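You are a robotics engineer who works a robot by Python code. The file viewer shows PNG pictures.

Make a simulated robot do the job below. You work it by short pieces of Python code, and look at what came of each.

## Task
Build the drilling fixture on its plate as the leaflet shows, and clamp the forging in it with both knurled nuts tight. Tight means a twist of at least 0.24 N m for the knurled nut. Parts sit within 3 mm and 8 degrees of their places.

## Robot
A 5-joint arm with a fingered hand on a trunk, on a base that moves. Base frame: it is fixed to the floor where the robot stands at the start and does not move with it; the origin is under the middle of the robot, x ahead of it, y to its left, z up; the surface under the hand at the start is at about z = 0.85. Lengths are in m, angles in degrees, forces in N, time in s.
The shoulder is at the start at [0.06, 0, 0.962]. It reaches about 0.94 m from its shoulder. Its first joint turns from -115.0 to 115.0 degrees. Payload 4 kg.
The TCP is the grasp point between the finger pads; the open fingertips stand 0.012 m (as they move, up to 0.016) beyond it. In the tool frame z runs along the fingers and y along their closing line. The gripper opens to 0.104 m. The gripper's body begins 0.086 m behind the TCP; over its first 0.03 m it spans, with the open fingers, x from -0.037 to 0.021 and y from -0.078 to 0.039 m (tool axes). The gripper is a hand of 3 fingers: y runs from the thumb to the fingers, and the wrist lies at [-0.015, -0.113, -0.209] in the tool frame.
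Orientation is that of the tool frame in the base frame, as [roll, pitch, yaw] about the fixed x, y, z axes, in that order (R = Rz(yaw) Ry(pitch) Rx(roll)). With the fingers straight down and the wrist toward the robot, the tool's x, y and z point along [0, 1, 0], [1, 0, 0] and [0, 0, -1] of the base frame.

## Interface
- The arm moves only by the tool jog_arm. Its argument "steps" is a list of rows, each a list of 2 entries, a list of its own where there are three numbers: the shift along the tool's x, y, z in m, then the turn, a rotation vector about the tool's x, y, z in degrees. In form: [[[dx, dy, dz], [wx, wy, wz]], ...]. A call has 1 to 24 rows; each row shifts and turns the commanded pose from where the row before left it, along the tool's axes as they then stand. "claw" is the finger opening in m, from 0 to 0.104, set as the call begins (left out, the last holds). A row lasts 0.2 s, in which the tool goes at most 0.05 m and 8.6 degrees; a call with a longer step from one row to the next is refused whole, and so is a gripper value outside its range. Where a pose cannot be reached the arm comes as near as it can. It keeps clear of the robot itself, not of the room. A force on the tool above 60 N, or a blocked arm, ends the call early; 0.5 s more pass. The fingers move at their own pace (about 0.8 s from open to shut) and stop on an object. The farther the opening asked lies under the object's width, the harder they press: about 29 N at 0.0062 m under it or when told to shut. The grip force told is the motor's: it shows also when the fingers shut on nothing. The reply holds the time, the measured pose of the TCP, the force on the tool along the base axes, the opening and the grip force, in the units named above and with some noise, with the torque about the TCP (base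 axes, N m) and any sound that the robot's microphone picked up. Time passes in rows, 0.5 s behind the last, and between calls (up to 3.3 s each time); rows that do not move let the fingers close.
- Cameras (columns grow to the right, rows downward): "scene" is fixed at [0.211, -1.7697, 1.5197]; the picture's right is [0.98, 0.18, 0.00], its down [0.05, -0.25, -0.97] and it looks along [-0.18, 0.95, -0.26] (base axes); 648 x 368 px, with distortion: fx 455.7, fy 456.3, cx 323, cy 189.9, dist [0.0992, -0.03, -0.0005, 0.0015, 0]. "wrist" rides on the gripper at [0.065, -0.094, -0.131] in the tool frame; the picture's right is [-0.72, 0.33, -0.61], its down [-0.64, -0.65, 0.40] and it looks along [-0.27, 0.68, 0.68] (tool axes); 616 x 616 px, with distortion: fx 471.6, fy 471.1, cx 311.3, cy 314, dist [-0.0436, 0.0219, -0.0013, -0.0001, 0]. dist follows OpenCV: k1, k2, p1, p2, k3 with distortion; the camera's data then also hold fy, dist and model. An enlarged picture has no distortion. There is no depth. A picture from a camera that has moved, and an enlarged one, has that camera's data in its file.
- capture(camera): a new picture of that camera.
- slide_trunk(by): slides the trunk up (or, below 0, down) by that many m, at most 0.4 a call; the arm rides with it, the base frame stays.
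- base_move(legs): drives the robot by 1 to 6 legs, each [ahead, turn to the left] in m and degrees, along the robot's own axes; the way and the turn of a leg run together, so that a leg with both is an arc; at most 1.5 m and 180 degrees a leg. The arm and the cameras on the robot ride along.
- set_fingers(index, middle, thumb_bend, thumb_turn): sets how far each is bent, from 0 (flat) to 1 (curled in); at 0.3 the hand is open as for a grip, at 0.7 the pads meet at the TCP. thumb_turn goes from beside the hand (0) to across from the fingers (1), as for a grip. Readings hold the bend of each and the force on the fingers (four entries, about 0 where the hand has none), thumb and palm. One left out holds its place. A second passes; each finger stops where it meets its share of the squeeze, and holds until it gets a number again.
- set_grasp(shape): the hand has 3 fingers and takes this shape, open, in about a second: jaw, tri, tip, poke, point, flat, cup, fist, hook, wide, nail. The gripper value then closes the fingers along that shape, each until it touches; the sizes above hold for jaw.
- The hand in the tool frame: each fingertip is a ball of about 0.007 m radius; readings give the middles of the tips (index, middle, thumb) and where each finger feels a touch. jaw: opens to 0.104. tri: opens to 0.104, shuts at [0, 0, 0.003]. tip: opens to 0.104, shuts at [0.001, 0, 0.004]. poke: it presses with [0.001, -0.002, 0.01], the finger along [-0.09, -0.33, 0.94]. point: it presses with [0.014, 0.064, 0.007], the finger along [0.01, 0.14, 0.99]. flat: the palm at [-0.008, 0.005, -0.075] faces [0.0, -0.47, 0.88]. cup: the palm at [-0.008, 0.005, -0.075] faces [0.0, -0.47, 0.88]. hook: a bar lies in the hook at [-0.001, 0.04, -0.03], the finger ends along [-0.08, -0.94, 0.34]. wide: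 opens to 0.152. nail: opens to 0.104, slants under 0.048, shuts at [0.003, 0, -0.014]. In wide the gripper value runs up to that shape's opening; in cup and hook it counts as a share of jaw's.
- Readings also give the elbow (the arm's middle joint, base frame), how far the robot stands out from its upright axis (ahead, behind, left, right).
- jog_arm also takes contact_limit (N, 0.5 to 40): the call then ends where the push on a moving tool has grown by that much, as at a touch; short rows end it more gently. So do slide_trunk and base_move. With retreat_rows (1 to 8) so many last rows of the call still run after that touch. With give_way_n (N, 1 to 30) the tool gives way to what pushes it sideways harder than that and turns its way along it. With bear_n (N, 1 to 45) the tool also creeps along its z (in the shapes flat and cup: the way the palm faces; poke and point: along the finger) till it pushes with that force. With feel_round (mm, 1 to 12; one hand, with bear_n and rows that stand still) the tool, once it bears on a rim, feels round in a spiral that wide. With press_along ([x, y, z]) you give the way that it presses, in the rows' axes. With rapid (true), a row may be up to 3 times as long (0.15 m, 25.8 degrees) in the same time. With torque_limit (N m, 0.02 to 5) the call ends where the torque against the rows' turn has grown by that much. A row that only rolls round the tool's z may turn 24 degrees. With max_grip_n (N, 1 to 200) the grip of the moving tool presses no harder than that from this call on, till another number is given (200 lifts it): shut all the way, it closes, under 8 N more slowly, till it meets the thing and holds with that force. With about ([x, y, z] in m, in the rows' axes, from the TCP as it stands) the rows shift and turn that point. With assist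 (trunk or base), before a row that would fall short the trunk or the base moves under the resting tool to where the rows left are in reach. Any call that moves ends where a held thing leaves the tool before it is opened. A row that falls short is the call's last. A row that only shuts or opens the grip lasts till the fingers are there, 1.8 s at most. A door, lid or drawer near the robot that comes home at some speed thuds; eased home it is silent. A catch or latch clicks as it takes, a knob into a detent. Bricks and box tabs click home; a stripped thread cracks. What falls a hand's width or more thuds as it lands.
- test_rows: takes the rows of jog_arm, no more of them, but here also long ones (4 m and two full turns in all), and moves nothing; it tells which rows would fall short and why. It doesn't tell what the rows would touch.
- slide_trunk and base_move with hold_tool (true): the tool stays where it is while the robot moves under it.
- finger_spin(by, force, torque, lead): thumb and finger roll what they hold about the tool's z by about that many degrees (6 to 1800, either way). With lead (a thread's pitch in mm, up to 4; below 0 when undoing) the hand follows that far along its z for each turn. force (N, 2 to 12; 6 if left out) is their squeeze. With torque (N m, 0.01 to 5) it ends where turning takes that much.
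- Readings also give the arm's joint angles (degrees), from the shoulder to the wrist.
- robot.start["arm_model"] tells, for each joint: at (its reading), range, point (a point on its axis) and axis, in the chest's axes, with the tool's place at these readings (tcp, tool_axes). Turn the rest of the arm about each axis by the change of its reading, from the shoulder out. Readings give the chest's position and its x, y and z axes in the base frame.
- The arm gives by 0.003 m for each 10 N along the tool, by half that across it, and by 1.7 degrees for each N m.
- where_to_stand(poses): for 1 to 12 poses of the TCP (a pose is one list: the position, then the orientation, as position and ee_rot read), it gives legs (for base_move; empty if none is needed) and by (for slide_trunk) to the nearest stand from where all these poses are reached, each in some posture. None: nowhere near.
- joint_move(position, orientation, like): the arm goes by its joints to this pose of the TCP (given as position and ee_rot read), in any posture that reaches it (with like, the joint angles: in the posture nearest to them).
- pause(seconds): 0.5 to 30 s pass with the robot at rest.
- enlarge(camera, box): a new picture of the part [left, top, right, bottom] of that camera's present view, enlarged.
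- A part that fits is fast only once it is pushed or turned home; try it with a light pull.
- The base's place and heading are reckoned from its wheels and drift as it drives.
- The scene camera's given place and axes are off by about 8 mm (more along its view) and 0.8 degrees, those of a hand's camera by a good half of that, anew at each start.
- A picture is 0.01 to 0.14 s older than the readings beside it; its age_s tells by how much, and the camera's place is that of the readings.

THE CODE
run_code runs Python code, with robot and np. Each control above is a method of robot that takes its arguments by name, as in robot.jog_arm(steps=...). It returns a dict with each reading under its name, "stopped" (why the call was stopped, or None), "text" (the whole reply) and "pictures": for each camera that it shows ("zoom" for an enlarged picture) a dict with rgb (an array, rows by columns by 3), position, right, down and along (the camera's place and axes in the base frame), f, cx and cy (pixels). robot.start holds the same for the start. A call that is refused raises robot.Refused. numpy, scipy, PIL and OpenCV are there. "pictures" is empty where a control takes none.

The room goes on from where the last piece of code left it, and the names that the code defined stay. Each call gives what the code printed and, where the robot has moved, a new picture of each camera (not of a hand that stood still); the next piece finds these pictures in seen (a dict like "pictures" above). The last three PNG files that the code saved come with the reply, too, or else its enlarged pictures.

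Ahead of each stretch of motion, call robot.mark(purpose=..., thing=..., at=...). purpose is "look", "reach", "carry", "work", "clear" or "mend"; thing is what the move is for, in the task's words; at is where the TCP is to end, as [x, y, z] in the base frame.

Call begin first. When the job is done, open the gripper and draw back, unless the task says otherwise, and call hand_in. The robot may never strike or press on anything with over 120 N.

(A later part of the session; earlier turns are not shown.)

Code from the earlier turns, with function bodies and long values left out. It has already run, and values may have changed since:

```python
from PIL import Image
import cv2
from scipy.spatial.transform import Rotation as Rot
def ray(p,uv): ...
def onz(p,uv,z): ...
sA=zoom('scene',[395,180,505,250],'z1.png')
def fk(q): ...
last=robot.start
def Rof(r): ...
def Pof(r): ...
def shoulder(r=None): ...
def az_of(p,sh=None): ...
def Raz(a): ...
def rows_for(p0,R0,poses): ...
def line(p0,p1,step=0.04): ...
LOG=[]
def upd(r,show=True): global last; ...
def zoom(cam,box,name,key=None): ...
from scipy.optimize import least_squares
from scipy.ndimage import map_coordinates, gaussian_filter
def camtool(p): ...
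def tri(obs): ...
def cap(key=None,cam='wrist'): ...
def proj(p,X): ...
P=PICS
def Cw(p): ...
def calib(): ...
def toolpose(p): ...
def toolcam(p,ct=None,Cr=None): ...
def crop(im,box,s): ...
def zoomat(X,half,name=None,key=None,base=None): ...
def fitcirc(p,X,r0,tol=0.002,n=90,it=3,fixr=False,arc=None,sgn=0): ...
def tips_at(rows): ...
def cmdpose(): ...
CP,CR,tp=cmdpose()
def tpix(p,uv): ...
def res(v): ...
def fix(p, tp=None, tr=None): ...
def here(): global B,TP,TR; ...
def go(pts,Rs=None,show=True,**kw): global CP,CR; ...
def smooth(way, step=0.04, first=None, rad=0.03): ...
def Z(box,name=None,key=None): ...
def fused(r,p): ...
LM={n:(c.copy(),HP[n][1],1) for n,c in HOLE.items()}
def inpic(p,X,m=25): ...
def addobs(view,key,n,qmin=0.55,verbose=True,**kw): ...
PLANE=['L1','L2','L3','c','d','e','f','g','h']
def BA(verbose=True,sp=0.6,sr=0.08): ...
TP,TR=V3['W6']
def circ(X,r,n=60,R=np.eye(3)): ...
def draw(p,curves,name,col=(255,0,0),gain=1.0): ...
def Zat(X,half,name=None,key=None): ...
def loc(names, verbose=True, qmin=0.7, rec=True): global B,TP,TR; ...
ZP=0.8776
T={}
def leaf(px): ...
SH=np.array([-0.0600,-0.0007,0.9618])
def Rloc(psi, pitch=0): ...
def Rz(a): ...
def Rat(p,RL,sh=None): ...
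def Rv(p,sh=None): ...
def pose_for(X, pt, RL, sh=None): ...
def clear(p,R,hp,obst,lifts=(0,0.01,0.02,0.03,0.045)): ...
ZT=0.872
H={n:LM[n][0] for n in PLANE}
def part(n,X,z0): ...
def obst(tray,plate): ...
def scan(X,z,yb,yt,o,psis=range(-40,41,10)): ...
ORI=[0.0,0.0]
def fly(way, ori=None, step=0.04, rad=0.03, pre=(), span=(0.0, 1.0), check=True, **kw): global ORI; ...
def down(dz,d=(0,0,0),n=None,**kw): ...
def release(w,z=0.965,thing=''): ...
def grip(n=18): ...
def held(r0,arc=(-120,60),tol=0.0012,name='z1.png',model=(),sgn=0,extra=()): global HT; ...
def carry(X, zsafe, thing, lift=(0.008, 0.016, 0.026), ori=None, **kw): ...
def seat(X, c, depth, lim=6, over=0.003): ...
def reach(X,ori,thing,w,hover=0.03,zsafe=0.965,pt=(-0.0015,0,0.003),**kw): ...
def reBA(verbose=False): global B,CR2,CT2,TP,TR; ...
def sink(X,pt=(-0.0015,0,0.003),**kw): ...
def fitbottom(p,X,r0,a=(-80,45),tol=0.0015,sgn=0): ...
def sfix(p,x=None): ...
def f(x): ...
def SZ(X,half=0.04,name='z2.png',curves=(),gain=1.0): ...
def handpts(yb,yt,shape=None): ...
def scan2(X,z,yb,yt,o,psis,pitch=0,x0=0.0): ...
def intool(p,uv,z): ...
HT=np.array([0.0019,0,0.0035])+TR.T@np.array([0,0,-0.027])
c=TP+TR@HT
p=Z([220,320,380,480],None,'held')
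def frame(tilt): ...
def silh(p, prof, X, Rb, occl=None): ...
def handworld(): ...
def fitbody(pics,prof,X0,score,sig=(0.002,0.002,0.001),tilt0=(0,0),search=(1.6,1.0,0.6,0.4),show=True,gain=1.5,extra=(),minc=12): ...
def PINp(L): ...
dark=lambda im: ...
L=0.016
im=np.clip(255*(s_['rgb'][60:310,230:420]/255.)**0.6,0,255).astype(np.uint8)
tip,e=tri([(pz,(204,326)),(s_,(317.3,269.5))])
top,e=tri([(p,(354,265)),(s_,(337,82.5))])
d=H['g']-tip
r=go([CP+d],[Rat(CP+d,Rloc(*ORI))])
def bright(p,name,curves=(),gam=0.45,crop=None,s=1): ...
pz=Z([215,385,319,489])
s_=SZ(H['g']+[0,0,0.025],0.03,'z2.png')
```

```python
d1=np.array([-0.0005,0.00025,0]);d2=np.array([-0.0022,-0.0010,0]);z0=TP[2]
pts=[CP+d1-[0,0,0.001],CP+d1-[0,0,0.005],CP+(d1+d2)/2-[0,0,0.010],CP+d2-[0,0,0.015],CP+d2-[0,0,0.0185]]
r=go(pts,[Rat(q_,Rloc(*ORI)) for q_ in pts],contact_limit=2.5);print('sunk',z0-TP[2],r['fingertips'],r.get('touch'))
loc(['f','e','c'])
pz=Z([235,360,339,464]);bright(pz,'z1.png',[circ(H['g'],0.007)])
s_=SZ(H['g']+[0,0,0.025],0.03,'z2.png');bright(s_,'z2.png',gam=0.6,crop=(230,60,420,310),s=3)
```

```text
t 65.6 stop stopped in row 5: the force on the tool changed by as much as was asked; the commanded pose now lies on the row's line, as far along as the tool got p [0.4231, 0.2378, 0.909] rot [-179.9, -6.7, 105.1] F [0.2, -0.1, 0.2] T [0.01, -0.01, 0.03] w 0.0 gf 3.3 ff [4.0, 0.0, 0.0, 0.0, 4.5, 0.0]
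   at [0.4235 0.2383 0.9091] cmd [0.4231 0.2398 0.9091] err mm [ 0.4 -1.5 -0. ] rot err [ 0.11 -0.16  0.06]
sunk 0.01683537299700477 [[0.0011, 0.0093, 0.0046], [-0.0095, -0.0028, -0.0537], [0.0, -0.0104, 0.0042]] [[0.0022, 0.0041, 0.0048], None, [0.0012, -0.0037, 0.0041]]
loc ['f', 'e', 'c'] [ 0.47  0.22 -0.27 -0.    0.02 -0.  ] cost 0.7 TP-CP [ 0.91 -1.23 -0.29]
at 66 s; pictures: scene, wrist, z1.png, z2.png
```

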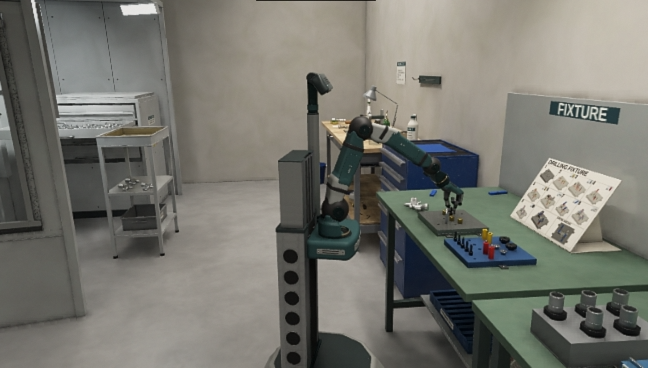

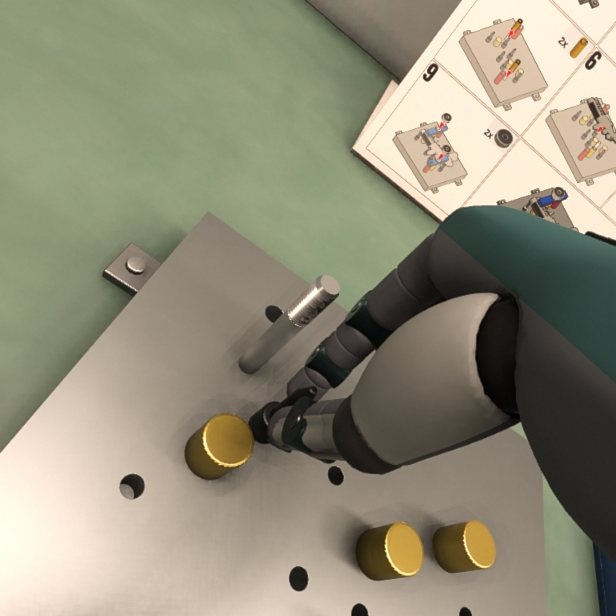

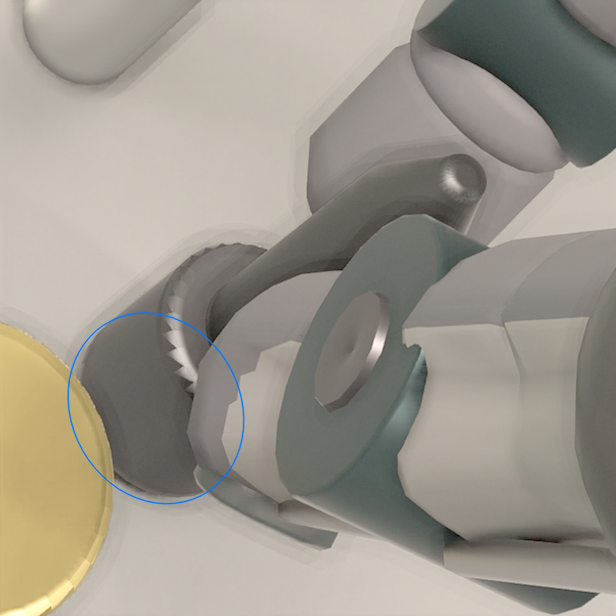

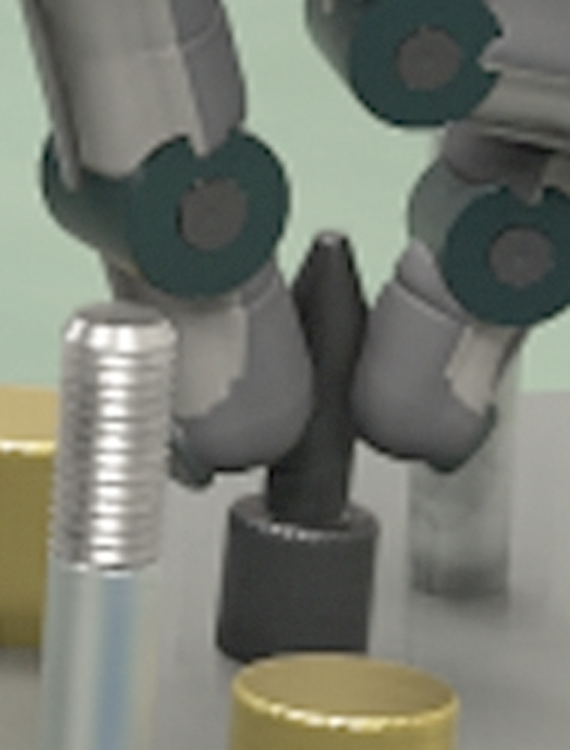

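```python
PIN=PINp(0.015);PINT=PIN[3:]
darkg=lambda im:-255*(im.mean(2)/255.)**0.5
TRAYLM=['yel1','yel2','nut1','nut2','th1','th2','th3']
def pintip(n):
    p=Zat(T[n]-[0,0,0.015],0.03)
    X,Rb=fitbody([p],PINT,np.r_[T[n][:2],ZT],darkg,sig=(0.001,0.001,0.00005),show=True,search=(1.0,0.6,0.4))
    return X+Rb@[0,0,0.028]
def pick_pin(n,psi,thing):
    reach(np.r_[T[n][:2],ZT+0.0275],[psi,0],thing,0.019,hover=0.022,pt=(0.0003,0,0.003))
    loc(TRAYLM,qmin=0.6)
    X=pintip(n);print('pin vs map',(X-T[n])[:2]*1000)
    if np.linalg.norm((X-T[n])[:2])>0.0012: X=T[n]
    sink(np.r_[X[:2],ZT+0.0275],pt=(0.0003,0,0.003))
    loc(TRAYLM,qmin=0.6,rec=False)
    o=TR.T@(np.r_[X[:2],TP[2]-0.003]-TP);print('pin in tool',o*1000)
    return X,o
release(0.015,thing='first locating pin')
X,o=pick_pin('pin5',0,'second locating pin')
s_=SZ(H['g']+[0,0,0.025],0.04,'z2.png')
```

```text
t 67.5 stop None p [0.4226, 0.239, 0.965] rot [-180.0, -6.8, 105.2] F [-0.1, 0.2, -0.7] T [0.0, 0.02, 0.04] w 0.0154 gf 0.1 ff [0.0, 0.0, 0.0, 0.0, 0.1, 0.1]
   at [0.4233 0.2388 0.9648] cmd [0.4231 0.2398 0.965 ] err mm [ 0.2 -1.  -0.2] rot err [ 0.04 -0.07 -0.01]
t 70.4 stop None p [0.4492, -0.189, 0.9245] rot [180.0, 0.1, 68.2] F [-0.4, -0.1, -0.8] T [0.02, -0.01, 0.0] w 0.0181 gf 0.0 ff [0.0, 0.1, 0.0, 0.1, 0.0, 0.0]
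   at [ 0.4496 -0.1894  0.9241] cmd [ 0.4515 -0.1893  0.9245] err mm [-1.9 -0.  -0.4] rot err [ 0.01 -0.09  0.02]
loc ['yel2', 'nut1', 'nut2', 'th3'] [-0.08 -0.14  0.09  0.01  0.1   0.  ] cost 6.3 TP-CP [-1.96 -0.19 -0.35]
fit n [195] inl 0.94 moved [-0.11  0.   -0.01] tilt [1.1 0.7]
pin vs map [ 0.2204 -0.5218]
   sink [  2.2  -0.3 -21.6]
t 71.2 stop None p [0.453, -0.1905, 0.9024] rot [179.9, 0.1, 68.2] F [0.3, 0.2, -1.0] T [0.01, -0.01, 0.0] w 0.0181 gf 0.1 ff [0.0, 0.0, 0.1, 0.0, 0.0, 0.0]
   at [ 0.4531 -0.1909  0.9033] cmd [ 0.4537 -0.1897  0.9029] err mm [-0.6 -1.2  0.5] rot err [-0.09 -0.12 -0.  ]
loc ['yel2', 'nut1', 'nut2', 'th3'] [-0.16  0.08 -0.37  0.05  0.08  0.  ] cost 5.0 TP-CP [-0.72 -1.11  0.09]
pin in tool [ 0.6987 -1.4902  2.9984]
at 71 s; pictures: scene, wrist, z1.png, z2.png
```

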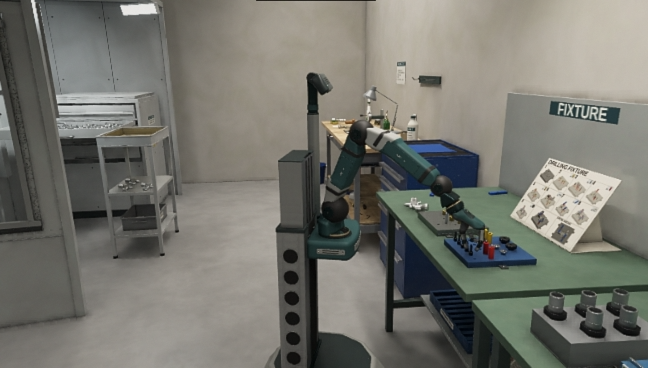

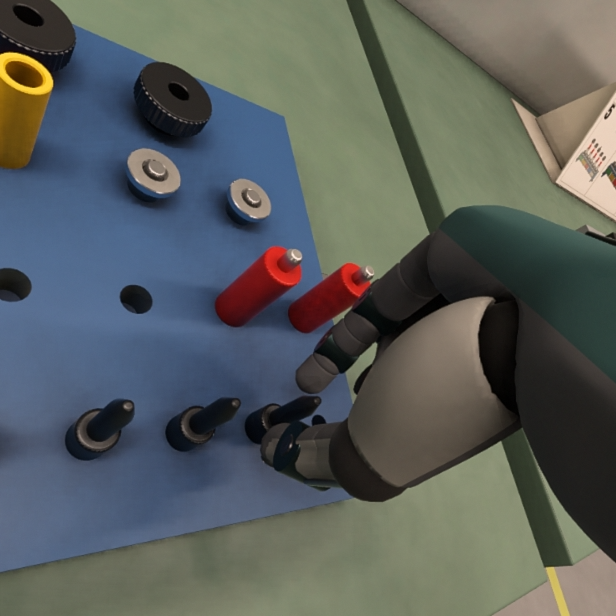

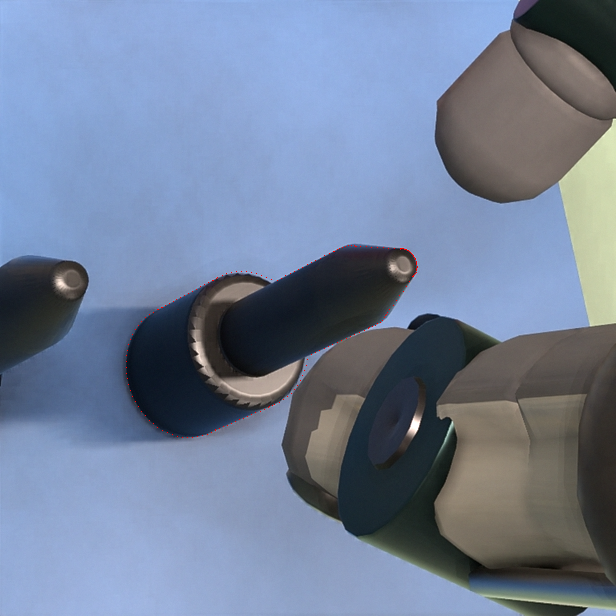

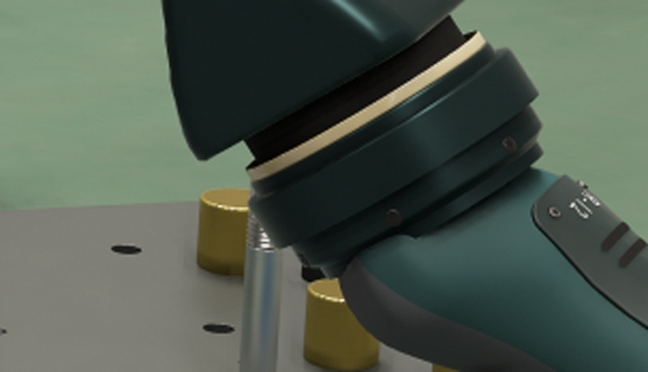

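```python
def grip_pin(X):
    global HT
    r=grip(5);ff=r['finger forces']
    assert ff[0]>2 and ff[4]>2,'no pinch'
    t=np.array(r['fingertips']);o=TR.T@(np.r_[X[:2],TP[2]-0.003]-TP)
    HT=np.array([o[0],(t[0,1]+t[2,1])/2,0.003])+TR.T@np.array([0,0,ZT-(TP[2]-0.003)])
def look_body(h,prof,L,score=None,names=None,sc=0.025,tilt0=(0,0)):
    loc([n for n in (names or FREE) if n!=h])
    p=Z([220,320,380,480],None,'held');s_=SZ(H[h]*[1,1,0]+[0,0,(TP+TR@HT)[2]+0.008],0.035,'z2.png');P['helds']=s_
    X,Rb=fitbody([p,s_],prof,TP+TR@HT,score or darkg,extra=[circ(H[h],LM[h][1])],tilt0=tilt0,gain=1.5)
    tip=X+Rb@[0,0,-L];print('tip-hole',np.round((tip-H[h])*1000,2))
    return X,Rb,tip
FREE=['f','e','h','c','b','d']
grip_pin(X)
r=carry(H['d']+[0,0,0.015+0.004],0.97,'second locating pin',lift=(0.008,0.018));print(r['fingertips'],r.get('touch'))
X,Rb,tip=look_body('d',PIN,0.015)
pz=Z([215,385,319,489]);bright(pz,'z3.png',[circ(H['d'],0.00425),circ(tip+[0,0,0.0007],0.004)])
```

```text
t 72.5 stop None p [0.453, -0.1905, 0.9024] rot [179.9, 0.1, 68.2] F [0.8, 0.1, 0.4] T [0.03, 0.0, 0.0] w 0.0042 gf 5.2 ff [4.7, 0.0, 0.1, 0.0, 4.6, 0.0]
   at [ 0.4533 -0.1909  0.9034] cmd [ 0.4537 -0.1897  0.9029] err mm [-0.4 -1.3  0.6] rot err [-0.15 -0.12 -0.  ]
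   tips [[0.0014, 0.0072, 0.0047], [-0.0086, -0.0046, -0.0521], [-0.0003, -0.0115, 0.0031]] touch [[0.001, 0.002, 0.0041], None, [0.0002, -0.0058, 0.0029]]
t 75.5 stop None p [0.4333, 0.1166, 0.9288] rot [-179.9, 0.1, 101.7] F [-0.2, 0.4, 0.3] T [0.03, 0.02, -0.04] w 0.0026 gf 4.6 ff [4.3, 0.0, 0.0, 0.1, 4.3, 0.0]
   at [0.4335 0.1159 0.9288] cmd [0.4341 0.1164 0.928 ] err mm [-0.6 -0.4  0.8] rot err [ 0.12 -0.11 -0.08]
[[0.0014, 0.0072, 0.0047], [-0.0096, -0.0034, -0.0574], [0.0007, -0.0121, 0.0027]] [[0.0008, 0.0022, 0.0034], None, [0.0007, -0.0059, 0.0027]]
loc ['f', 'e', 'h', 'b'] [ 0.36  0.03  0.21  0.01 -0.02 -0.01] cost 0.5 TP-CP [-0.28 -0.4   1.06]
fit n [111, 270] inl 0.72 moved [ 0.14  0.35 -0.54] tilt [-1.   0.8]
tip-hole [-0.41 -0.41  4.53]
at 76 s; pictures: scene, wrist, z1.png, z2.png, z3.png
```

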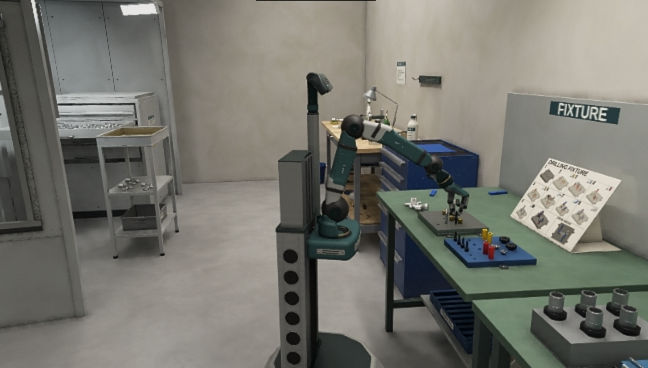

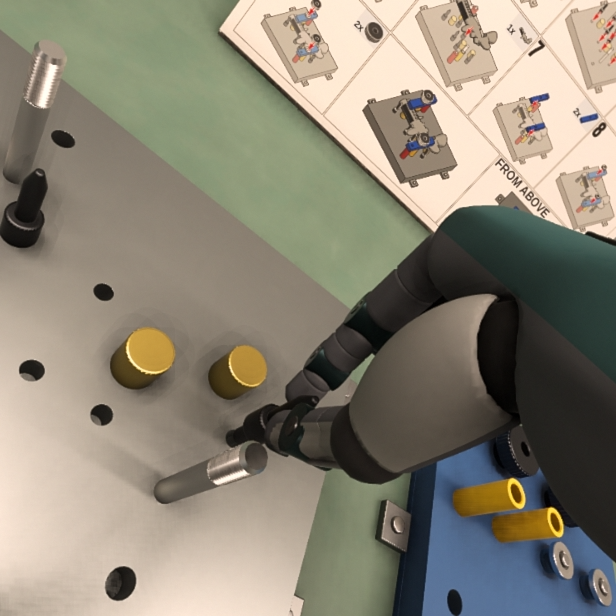

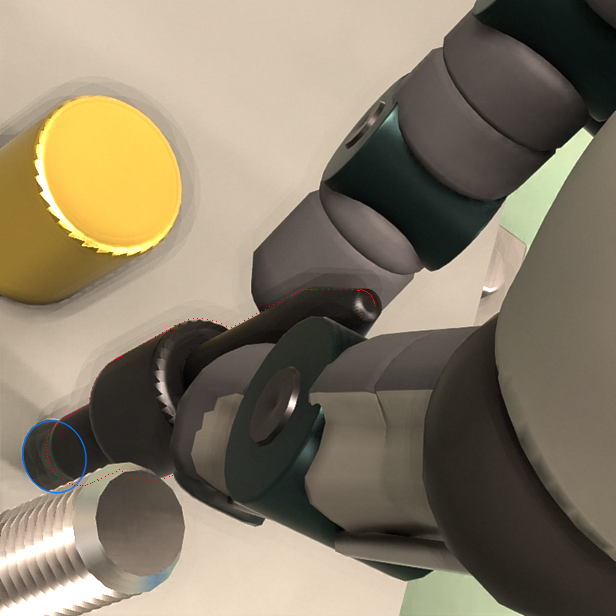

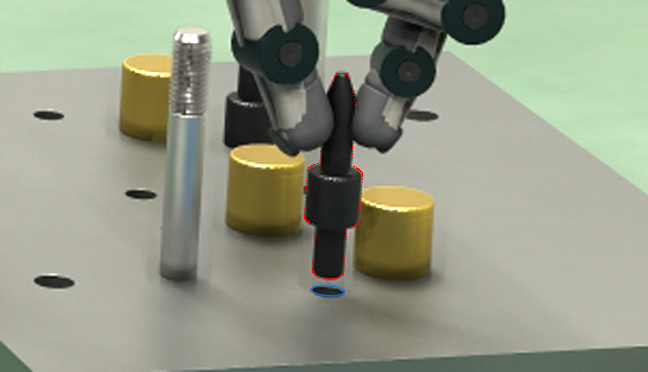

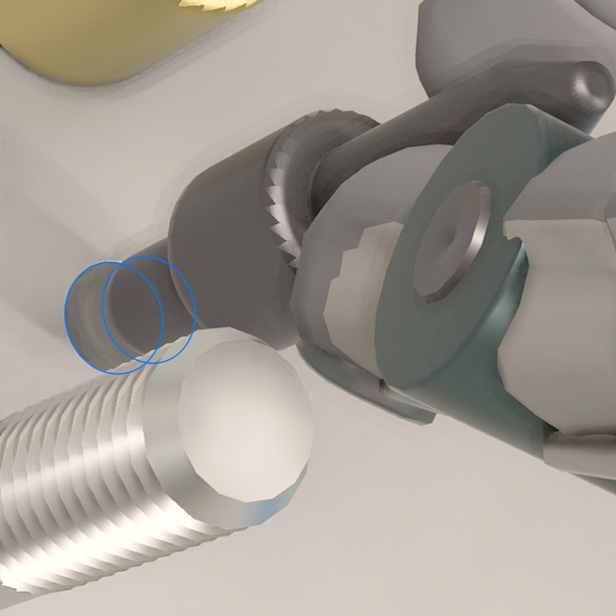

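```python
X_=onz(B,(121,583),ZP);p_=Zat(X_,0.012);ca,r_,q=fitcirc(p_,X_,0.00525,sgn=1,tol=0.0015);print('hole a',ca,r_,q,H['a']);H['a']=ca;LM['a']=(ca,0.00525,1);PLANE.append('a');FREE.append('a')
def insert(h,X,Rb,tip,L,grip_h,lim=2.5,adj=(0,0,0)):
    e=H[h]-tip;gap=-e[2];e[2]=0;e=e+adj
    n=np.linalg.norm(e);d1=e*(max(n*0.6,n-0.0006)/max(n,1e-9))
    pin=X+Rb@[0,0,grip_h];e2=H[h]-pin;e2[2]=0;d2=d1+0.8*(e2-e);z0=TP[2]
    print('   d1',np.round(d1*1000,2),'d2',np.round(d2*1000,2))
    pts=[CP+d1-[0,0,max(0.0005,gap-0.002)],CP+d1-[0,0,gap+0.003],CP+(d1+d2)/2-[0,0,gap+L*0.55],CP+d2-[0,0,gap+L-0.002],CP+d2-[0,0,gap+L+0.002]]
    r=go(pts,[Rat(q_,Rloc(*ORI)) for q_ in pts],contact_limit=lim)
    print('   sunk %.1f of %.1f'%((z0-TP[2])*1000,(gap+L)*1000),r['fingertips'],r.get('touch'))
    return gap+L-(z0-TP[2])
short=insert('d',X,Rb,tip,0.015,0.028,adj=(-0.0002,0.0002,0))
pz=Z([215,340,355,480]);bright(pz,'z1.png',[circ(H['d'],0.007)],gam=0.6)
s_=SZ(H['d']+[0,0,0.025],0.035,'z2.png',[circ(H['d'],0.007)],gain=1.4)
```

```text
hole a [0.3615 0.1147 0.8776] 0.005341034188459006 1.0 [0.3612 0.1153 0.8776]
   d1 [0.12 0.37 0.  ] d2 [-0.21 -0.4   0.  ]
t 77.3 stop stopped in row 5: the force on the tool changed by as much as was asked; the commanded pose now lies on the row's line, as far along as the tool got p [0.4358, 0.1162, 0.9088] rot [-180.0, 0.1, 101.7] F [-0.5, -0.5, 1.1] T [0.02, 0.05, -0.04] w 0.0026 gf 5.5 ff [4.7, 0.1, 0.0, 0.1, 5.5, 0.1]
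   at [0.4357 0.1161 0.9094] cmd [0.434  0.1157 0.909 ] err mm [1.7 0.5 0.4] rot err [-0.01 -0.12 -0.07]
   sunk 19.6 of 19.5 [[0.0014, 0.0072, 0.0047], [-0.0096, -0.0034, -0.0574], [-0.0001, -0.0118, 0.0028]] [[0.0005, 0.0022, 0.0039], None, [0.0011, -0.006, 0.0048]]
at 77 s; pictures: scene, wrist, z1.png, z2.png
```

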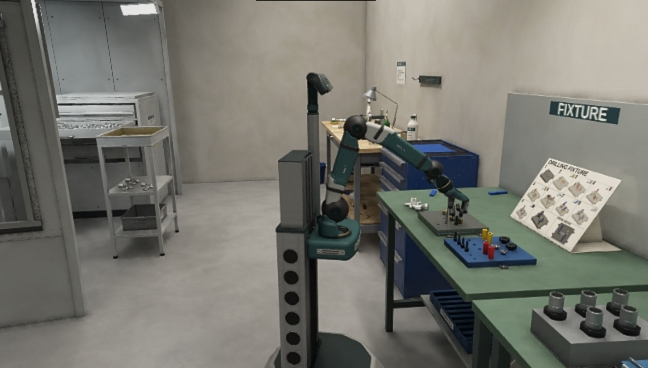

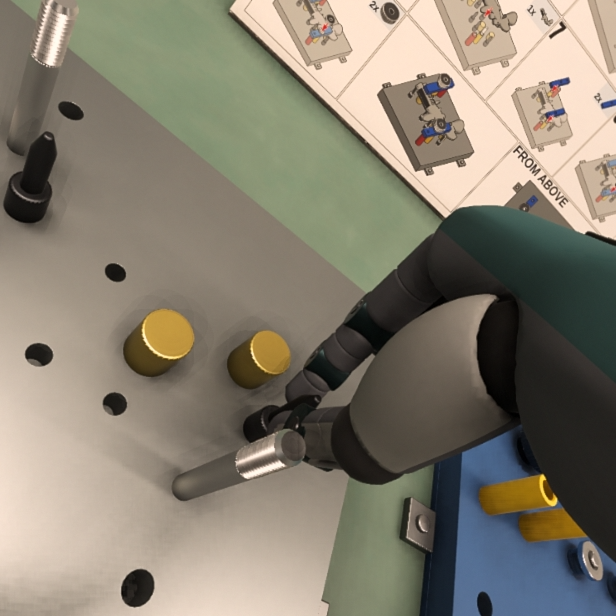

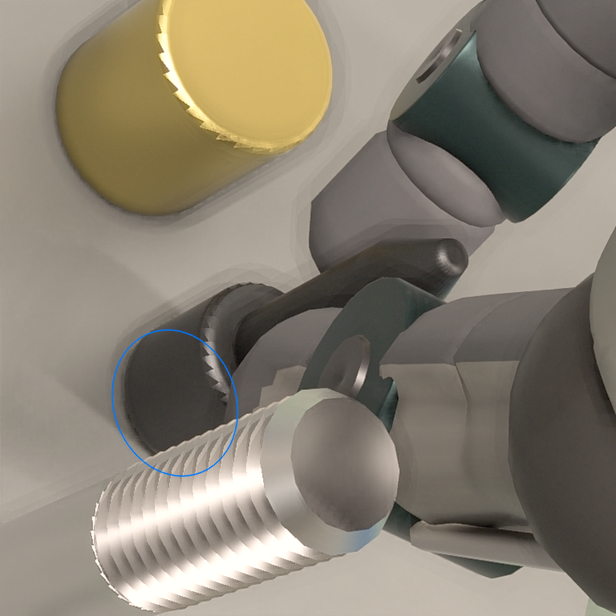

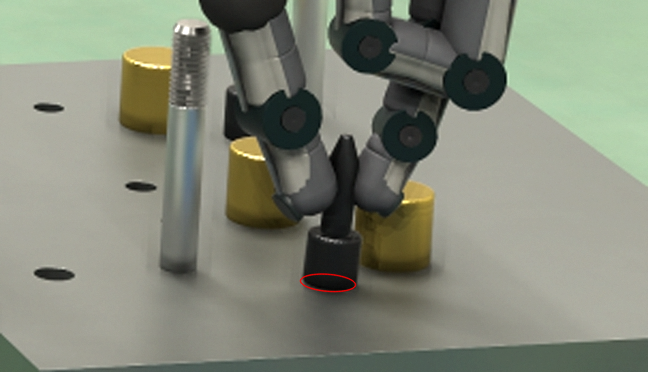

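```python
IDX=[0,1,3,5,6]
def ik(p,R,q0,chest=np.array([-0.1200,-0.0007,0.9618]),A=np.eye(3)):
    def f(x):
        q=np.zeros(7);q[IDX]=x;a,Ra=fk(q)
        return np.r_[(chest+A@a-p)*1000,np.degrees(Rot.from_matrix(R.T@A@Ra).as_rotvec())*3]
    return least_squares(f,np.array(q0)[IDX]).x
prev=None
for L_ in LOG:
    if 'cmd' not in L_: continue
    q=ik(*L_['cmd'],L_['joint angles']);qm=ik(L_['est'][2],L_['est'][3],L_['joint angles'])
    if prev is not None: print(L_['clock'],'dq',np.round(q-prev,1),'err',np.round(qm-q,2),'xyz',np.round((L_['est'][2]-L_['cmd'][0])*1000,1))
    prev=q
```

```text
8.9 dq [-0.  0. -0.  0. -0.] err [-0.01  0.1   0.02 -0.2   0.18] xyz [ 0.5  0.2 -0.7]
11.9 dq [-25.4  -9.6  -6.3  15.8   0. ] err [ 0.13 -0.21  0.31 -0.19 -0.02] xyz [-0.6 -1.4 -0.2]
12.7 dq [  1.4   3.8   6.7 -10.5   0. ] err [ 0.13  0.03 -0.2   0.25 -0.06] xyz [ 0.7 -1.   0.8]
13.4 dq [-0.3  1.5  1.6 -3.1 -0. ] err [ 0.13 -0.1   0.01 -0.02 -0.24] xyz [ 0.5 -1.2  0.8]
15.1 dq [-0.1  1.3  1.  -2.4 -0. ] err [ 0.14 -0.04 -0.04 -0.09 -0.15] xyz [ 1.1 -1.1  0.8]
16.4 dq [ 0.  -5.6 -6.3 11.9  0. ] err [ 0.08  0.08  0.07 -0.26 -0.17] xyz [ 0.7 -0.6 -0.8]
18.4 dq [28.9  8.8 -2.2 -6.8  5. ] err [ 0.16  0.32 -0.26 -0.08 -0.07] xyz [ 1.4 -1.8 -0.9]
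19.4 dq [-0.1  1.9  2.4 -4.4 -0. ] err [ 0.15  0.09 -0.08 -0.03  0.02] xyz [ 0.3 -1.5 -0.2]
20.7 dq [ 0.  0. -0.  0.  0.] err [ 0.22  0.16 -0.11 -0.14  0.01] xyz [ 0.7 -2.2 -0.4]
23.3 dq [-23.8  -4.4   1.3   3.1  -0. ] err [ 0.06  0.   -0.12  0.08 -0.18] xyz [ 0.6 -0.5  0.7]
25.0 dq [ 0.   1.6  1.5 -3.  -0. ] err [ 0.07  0.13 -0.07 -0.11 -0.08] xyz [ 0.8 -0.5 -0.5]
27.6 dq [ 0.  -5.3 -6.  11.3  0. ] err [ 0.06  0.15 -0.3   0.2  -0.1 ] xyz [ 1.1 -0.4  0.6]
29.6 dq [ 25.6   7.9  -1.1 -10.2 -33. ] err [ 0.09  0.15 -0.61  0.69 -0.11] xyz [ 1.1 -1.2  1.8]
30.8 dq [-0.1  2.5  2.3 -4.8 -0. ] err [ 0.03 -0.03 -0.13 -0.03 -0.02] xyz [ 0.9 -0.5  1.3]
32.3 dq [0. 0. 0. 0. 0.] err [ 0.01 -0.05 -0.08 -0.04 -0.01] xyz [ 0.7 -0.2  1.1]
35.9 dq [-41.7  -8.5   6.6   1.8  -0. ] err [-0.03 -0.08 -0.14  0.22 -0.02] xyz [0.  0.3 1.3]
37.2 dq [-0.1  0.9  0.5 -1.4  0. ] err [-0.05 -0.21  0.04 -0.02  0.01] xyz [-0.2  0.4  1.6]
39.0 dq [-0.1  0.7  1.  -1.8  0. ] err [ 0.    0.06  0.05 -0.26  0.04] xyz [ 0.4  0.3 -0.3]
41.1 dq [-0.  -6.3 -7.1 13.4 -0. ] err [ 0.09 -0.02  0.27 -0.43 -0.08] xyz [ 0.4 -0.7 -1. ]
44.6 dq [55.5  9.5 -3.1 -5.7 53.3] err [-0.03  0.33 -0.53  0.39 -0.24] xyz [ 1.6 -0.5 -0.1]
45.6 dq [-0.   1.9  2.2 -4.2 -0. ] err [-0.04  0.26 -0.52  0.3  -0.31] xyz [ 1.9 -0.6  0.6]
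47.1 dq [ 0. -0.  0. -0. -0.] err [ 0.04  0.15 -0.41  0.44 -0.41] xyz [ 0.5 -0.9  0.5]
49.0 dq [-0.  -3.1 -3.1  6.2  0. ] err [-0.04  0.29 -0.36  0.22 -0.23] xyz [ 1.2 -0.3 -0.6]
52.6 dq [ -0.6   3.   -1.6   0.8 -14.1] err [ 0.03  0.16 -0.09 -0.05 -0.03] xyz [ 0.4 -0.5 -0.8]
53.4 dq [-0.1  1.4  1.3 -2.7  0. ] err [ 0.02  0.09 -0.09  0.06  0.09] xyz [ 0.3 -0.2 -0.3]
54.9 dq [ 0.  0. -0.  0.  0.] err [-0.22  0.02  0.1   0.    0.23] xyz [ 0.4  2.4 -0.9]
56.5 dq [-0. -0.  0. -0. -0.] err [-0.09 -0.02  0.18 -0.14  0.24] xyz [-0.1  1.2 -0.8]
57.1 dq [ 0.1  0.2 -0.2  0.   0. ] err [ 0.06  0.1  -0.01 -0.09  0.07] xyz [ 0.  -0.6 -0.8]
58.2 dq [ 0. -0.  0. -0. -0.] err [ 0.06  0.13 -0.01 -0.16  0.07] xyz [ 0.3 -0.7 -0.8]
59.0 dq [-0.  -0.5 -0.5  1.  -0. ] err [ 0.12 -0.1   0.12 -0.13 -0.01] xyz [-0.7 -1.   0.3]
62.8 dq [-49.4  -5.4   4.4   1.   -0. ] err [ 0.02 -0.06  0.16  0.1  -0.19] xyz [-1.2 -0.8 -0.9]
63.7 dq [-0.   0.4 -0.6  0.1  0. ] err [ 0.11  0.04  0.05  0.06 -0.15] xyz [-0.1 -1.3 -0.9]
65.6 dq [-0.   1.   1.8 -2.9 -0. ] err [ 0.15  0.02 -0.08  0.2  -0.16] xyz [ 0.4 -1.5 -0. ]
67.5 dq [ 0.  -3.9 -4.8  8.7  0. ] err [ 0.1  -0.01  0.01  0.04 -0.13] xyz [ 0.2 -1.  -0.2]
70.4 dq [ 46.    4.1   1.2  -4.7 -11.3] err [ 0.07 -0.23  0.38 -0.14 -0.09] xyz [-1.9 -0.  -0.4]
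71.2 dq [-0.1  2.   1.2 -3.2  0. ] err [ 0.13 -0.08  0.06 -0.07 -0.18] xyz [-0.6 -1.2  0.5]
72.5 dq [ 0. -0.  0. -0.  0.] err [ 0.13 -0.09  0.07 -0.13 -0.18] xyz [-0.4 -1.3  0.6]
75.5 dq [-33.4  -8.    5.9   2.1  -0. ] err [ 0.03 -0.12 -0.05  0.29 -0.15] xyz [-0.6 -0.4  0.8]
77.3 dq [ 0.1  1.5  1.6 -3.1 -0.1] err [-0.02  0.23 -0.36  0.13 -0.11] xyz [1.7 0.5 0.4]
at 77 s; pictures: none, as the robot has not moved
```

```python
def do_pin(n,h,psi,thing,hgrip=0.0275):
    global X,Rb,tip
    X,o=pick_pin(n,psi,thing)
    if abs(o[0]-0.0003)>0.0014 or abs(o[1])>0.0025:
        print('off centre');return False
    grip_pin(X)
    r=carry(H[h]+[0,0,0.015+0.003],0.97,thing,lift=(0.008,0.018));print(r['fingertips'],r.get('touch'))
    X,Rb,tip=look_body(h,PIN,0.015)
    pz=Z([215,385,319,489]);bright(pz,'z3.png',[circ(H[h],0.00425),circ(tip+[0,0,0.0007],0.004)])
    return True
release(0.014,thing='second locating pin');FREE.remove('d')
do_pin('pin4','h',0,'third locating pin')
```

```text
t 78.5 stop None p [0.4329, 0.1161, 0.9651] rot [-179.9, 0.1, 101.7] F [-0.8, 0.0, -0.7] T [0.01, 0.01, 0.02] w 0.0146 gf 0.1 ff [0.0, 0.0, 0.1, 0.1, 0.1, 0.0]
   at [0.433  0.1159 0.965 ] cmd [0.434  0.1157 0.965 ] err mm [-1.   0.2 -0. ] rot err [ 0.13 -0.1  -0.11]
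t 80.6 stop None p [0.443, -0.1563, 0.9232] rot [179.9, 0.1, 71.2] F [-0.3, -0.8, -0.1] T [-0.02, -0.01, 0.01] w 0.0182 gf 0.1 ff [0.1, 0.1, 0.0, 0.0, 0.0, 0.0]
   at [ 0.4429 -0.1571  0.9235] cmd [ 0.4419 -0.1571  0.9245] err mm [ 1.   0.1 -1. ] rot err [-0.09 -0.08 -0.11]
loc ['yel1', 'yel2', 'nut1', 'nut2', 'th2', 'th3'] [-0.66  0.04  0.18  0.06  0.06  0.01] cost 10.3 TP-CP [ 0.37  0.1  -0.86]
fit n [157] inl 0.94 moved [-0.05  0.28 -0.01] tilt [0.9 0.7]
pin vs map [ 0.3119 -0.1604]
   sink [ -0.1  -0.3 -21.1]
t 81.3 stop None p [0.4428, -0.1583, 0.9031] rot [179.9, 0.2, 71.2] F [-0.7, -0.5, 0.3] T [0.02, -0.02, -0.05] w 0.0182 gf 0.0 ff [0.0, 0.1, 0.1, 0.0, 0.0, 0.0]
   at [ 0.443  -0.1583  0.9029] cmd [ 0.4418 -0.1574  0.9034] err mm [ 1.2 -1.  -0.4] rot err [-0.12 -0.19 -0.17]
loc ['yel1', 'yel2', 'nut1', 'nut2', 'th2', 'th3'] [-0.25  0.04  0.21  0.03  0.05  0.03] cost 9.3 TP-CP [ 0.92 -0.93 -0.23]
pin in tool [ 1.1007 -0.8528  2.9958]
t 82.6 stop None p [0.4427, -0.1582, 0.9029] rot [179.9, 0.2, 71.2] F [-0.5, -0.5, 0.3] T [0.0, -0.01, 0.02] w 0.0029 gf 4.6 ff [4.8, 0.0, 0.0, 0.0, 5.0, 0.0]
   at [ 0.4429 -0.1583  0.9029] cmd [ 0.4418 -0.1574  0.9034] err mm [ 1.1 -0.9 -0.5] rot err [-0.13 -0.19 -0.17]
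   tips [[0.0009, 0.0085, 0.0034], [-0.0078, -0.0028, -0.0512], [-0.0007, -0.0104, 0.004]] touch [[0.0005, 0.0044, 0.0041], None, [0.0009, -0.004, 0.0037]]
t 85.6 stop stopped in row 12: the held thing left the tool; the commanded pose is now the measured one p [0.3954, 0.1564, 0.9468] rot [180.0, 0.3, 107.6] F [-1.2, -0.1, 0.2] T [0.01, -0.03, 0.02] w 0.0019 gf 5.3 ff [0.0, 0.0, 0.0, 0.0, 0.1, 0.1]
   at [0.3965 0.1561 0.9476] cmd [0.3965 0.156  0.947 ] err mm [0.  0.1 0.6] rot err [-0.04 -0.03 -0.06]
[[0.0016, 0.0044, 0.0035], [-0.0086, -0.0033, -0.0571], [0.0, -0.0057, 0.0019]] None
  skip b 5.77 0.41
loc ['f', 'e', 'c', 'a'] [ 0.73  0.05 -1.16  0.04  0.01  0.01] cost 2.8 TP-CP [ 0.77  0.12 -0.53]
fit n [17, 25] inl 0.83 moved [-0.19  2.65  0.14] tilt [ 5.4 -2.5]
tip-hole [-0.42 -2.42 23.3 ]
at 86 s; pictures: scene, wrist, z1.png, z2.png, z3.png
```

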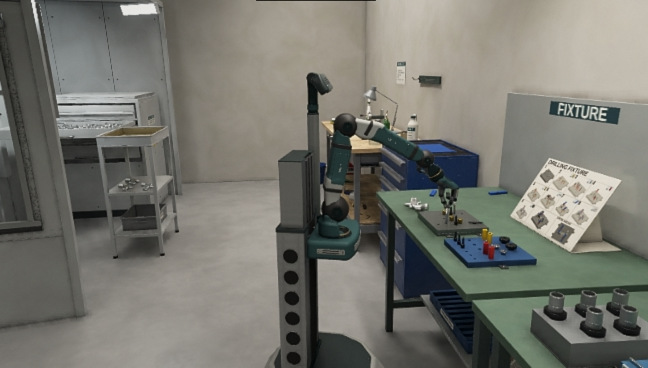

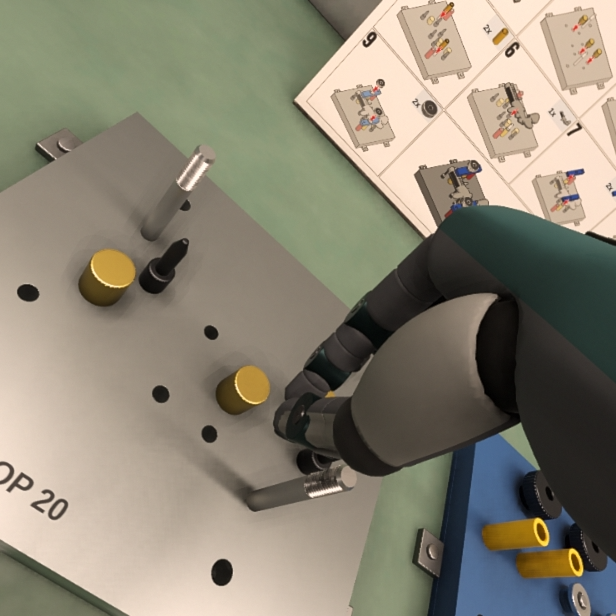

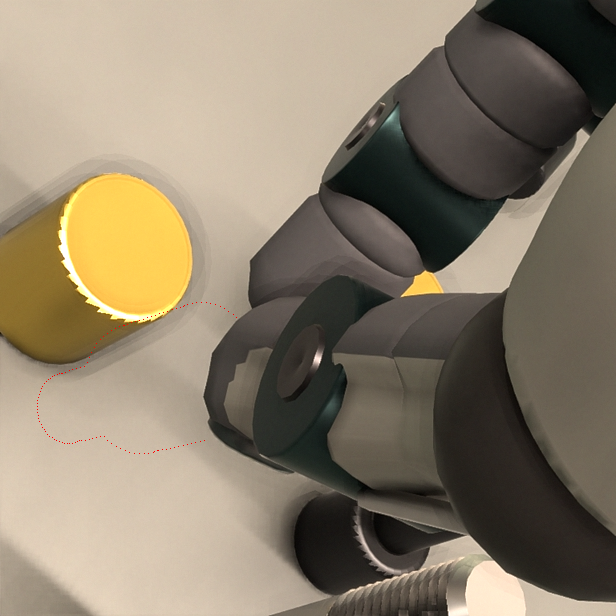

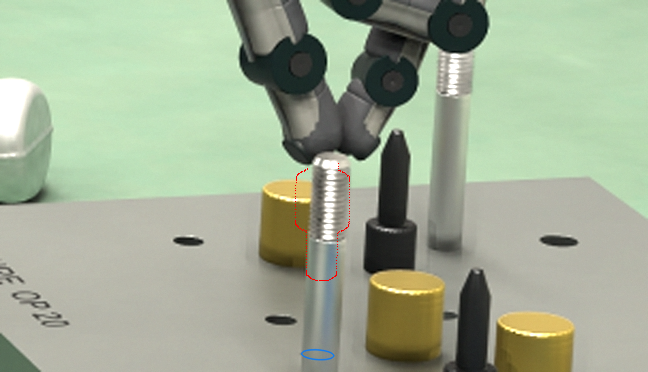

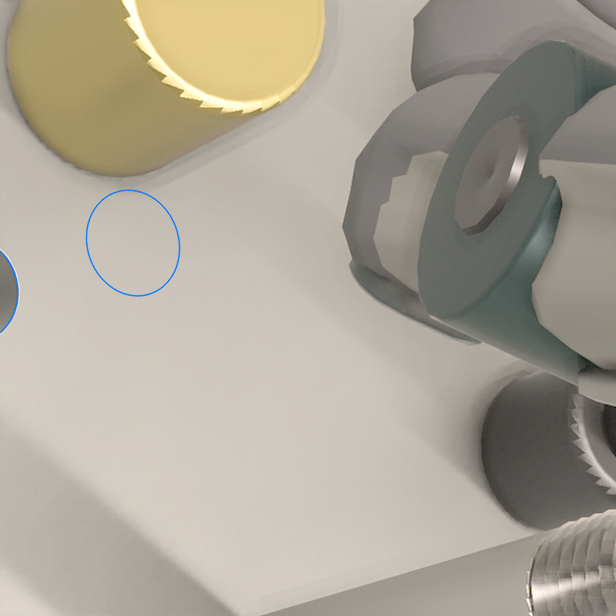

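```python
print(last['text'])
p=zoom('scene',[385,195,505,265],'z1.png')
p=zoom('scene',[330,250,500,368],'z2.png')
p=Z([200,330,486,616],'z3.png')
```

```text
clock: 85.6
position: [0.3954, 0.1564, 0.9468]
ee_rot: [180.0, 0.3, 107.6]
ft_force: [-1.2, -0.1, 0.2]
torque: [0.01, -0.03, 0.02]
grip_width: 0.0019
finger_force: 5.3
shape: tip
bend: [0.7, 1.0, 0.71, 1.0]
finger forces: [0.0, 0.0, 0.0, 0.0, 0.1, 0.1]
fingertips: [[0.0016, 0.0044, 0.0035], [-0.0086, -0.0033, -0.0571], [0.0, -0.0057, 0.0019]]
joint angles: [-17.2, 0.9, 0.0, 118.9, 0.0, 23.2, -0.5]
elbow: [-0.0184, 0.0116, 1.3012]
joints allow a turn about the tool's z of: [0.0, 0.0]
trunk travel left (down, up): [-0.475, 0.515]
robot x, y, heading: [-0.1242, 0.0012, -0.2]
stands out: [0.563, 0.286, 0.326, 0.326]
chest position: [-0.12, -0.0007, 0.9618]
chest axes: [[1.0, -0.0002, -0.0002], [0.0002, 1.0, -0.0001], [0.0002, 0.0001, 1.0]]
stopped in row 12: the held thing left the tool; the commanded pose is now the measured one
at 86 s; pictures: z1.png, z2.png, z3.png
```

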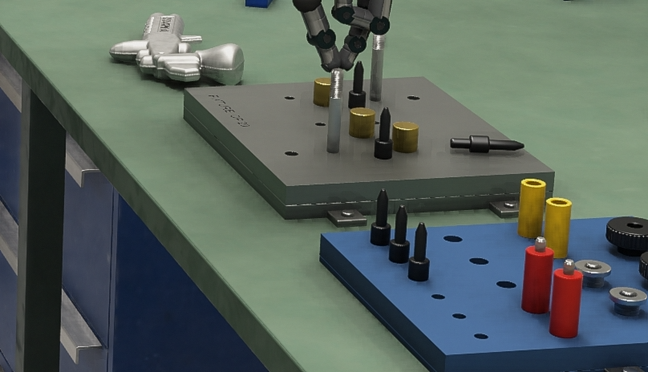

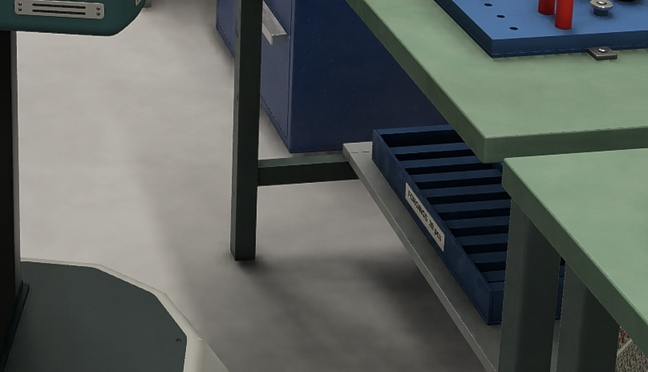

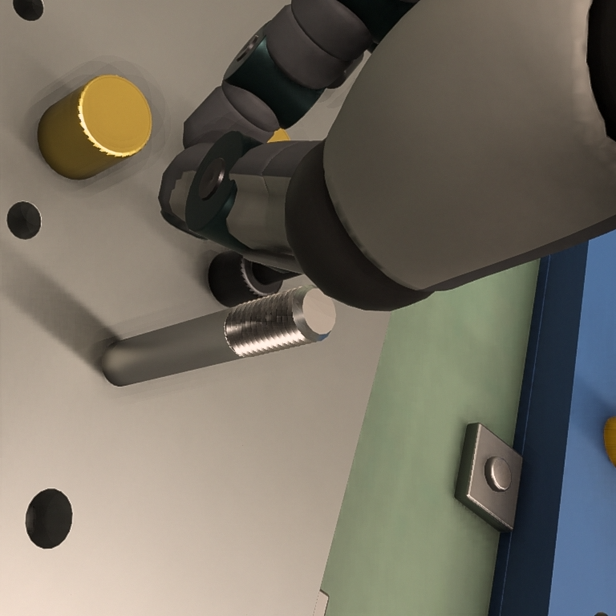

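```python
s1=SZ([0.515,0.15,0.885],0.03,'z1.png',gain=1.3)
print({a:b for a,b in s1.items() if a!='rgb'})
b=here();Image.fromarray(b['rgb']).save('z2.png')
for n,uv in [('near-left',(259,265)),('far-left',(158,168)),('far-right',(398,156)),('near-right',(527,252))]: print(n,onz(sfix(sA),uv,ZP))
```

```text
{'position': array([ 0.2104, -1.7769,  1.5242]), 'right': array([ 0.9848,  0.1731, -0.0164]), 'down': array([ 0.0291, -0.2565, -0.9661]), 'along': array([-0.1715,  0.9509, -0.2577]), 'f': 7280.7, 'cx': -2082.0, 'cy': -305.5, 'age_s': 0.019, 'tcp': array([0.3954, 0.1564, 0.9468]), 'R': array([[-0.3024,  0.9532,  0.0016],
       [ 0.9532,  0.3024, -0.005 ],
       [-0.0052,  0.    , -1.    ]])}
near-left [0.3518 0.039  0.8776]
far-left [0.2813 0.2771 0.8776]
far-right [0.4884 0.3375 0.8776]
near-right [0.5575 0.0953 0.8776]
at 86 s; pictures: z1.png, z2.png
```

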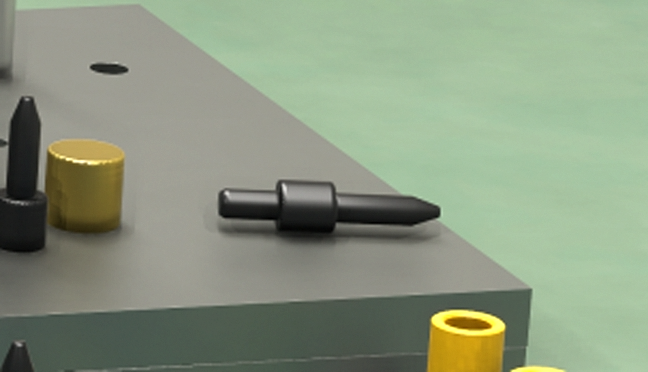

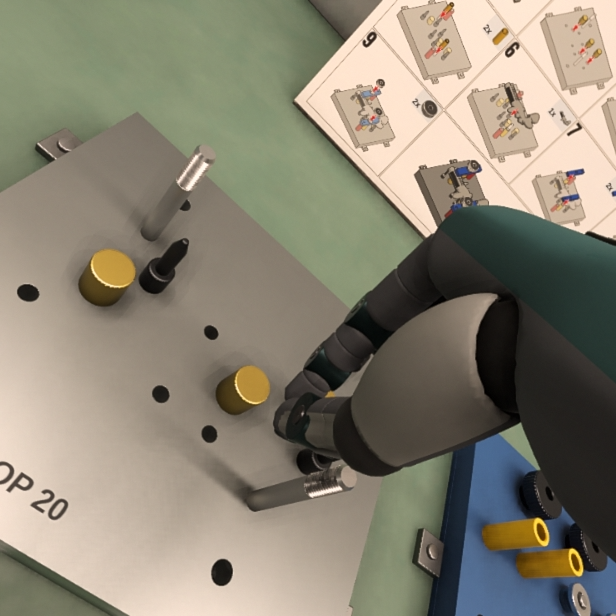

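```python
A_=onz(s1,(220,203.5),ZP+0.007);B_=onz(s1,(439,211.5),ZP+0.007);print(A_,B_,np.linalg.norm(A_-B_),np.degrees(np.arctan2(*(B_-A_)[1::-1])))
print(np.degrees(az_of((A_+B_)/2,SH)))
```

```text
[0.4852 0.1353 0.8846] [0.5411 0.1358 0.8846] 0.05585641985572902 0.5568036774734231
11.951445321096275
at 86 s; pictures: none, as the robot has not moved
```

```python
C_=A_+(B_-A_)/np.linalg.norm(B_-A_)*0.0222
g,Rg=pose_for(np.r_[C_[:2],ZP+0.0105],(0.0003,0,0.0035),Rloc(29))
robot.mark(purpose='mend',thing='fallen locating pin',at=g.tolist())
r=fly([[CP[0]+0.004,CP[1]+0.002,0.972],[g[0],g[1],0.965],g+[0,0,0.022]],ori=[29,0],claw=0.030,step=0.03,span=(0.2,0.95))
print(r['fingertips'])
loc(FREE+['b'])
p=Z([170,320,370,520],'z1.png','lie')
s1=SZ([0.515,0.135,0.895],0.035,'z2.png',gain=1.3)
```

```text
t 87.9 stop None p [0.5083, 0.1372, 0.9145] rot [-180.0, 24.8, 133.5] F [0.6, 0.0, 0.7] T [-0.01, 0.0, 0.02] w 0.0309 gf 0.1 ff [0.0, 0.0, 0.1, 0.0, 0.0, 0.1]
   at [0.5086 0.1366 0.9143] cmd [0.5066 0.1364 0.9134] err mm [2.  0.2 0.9] rot err [ 0.05 -0.1  -0.01]
[[0.0003, 0.0217, 0.0035], [-0.0096, -0.0034, -0.0471], [-0.0002, -0.0235, 0.0025]]
loc ['f', 'b', 'b'] [-0.24 -0.19 -0.13 -0.01 -0.01 -0.06] cost 0.4 TP-CP [1.71 0.04 0.78]
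at 88 s; pictures: scene, wrist, z1.png, z2.png
```

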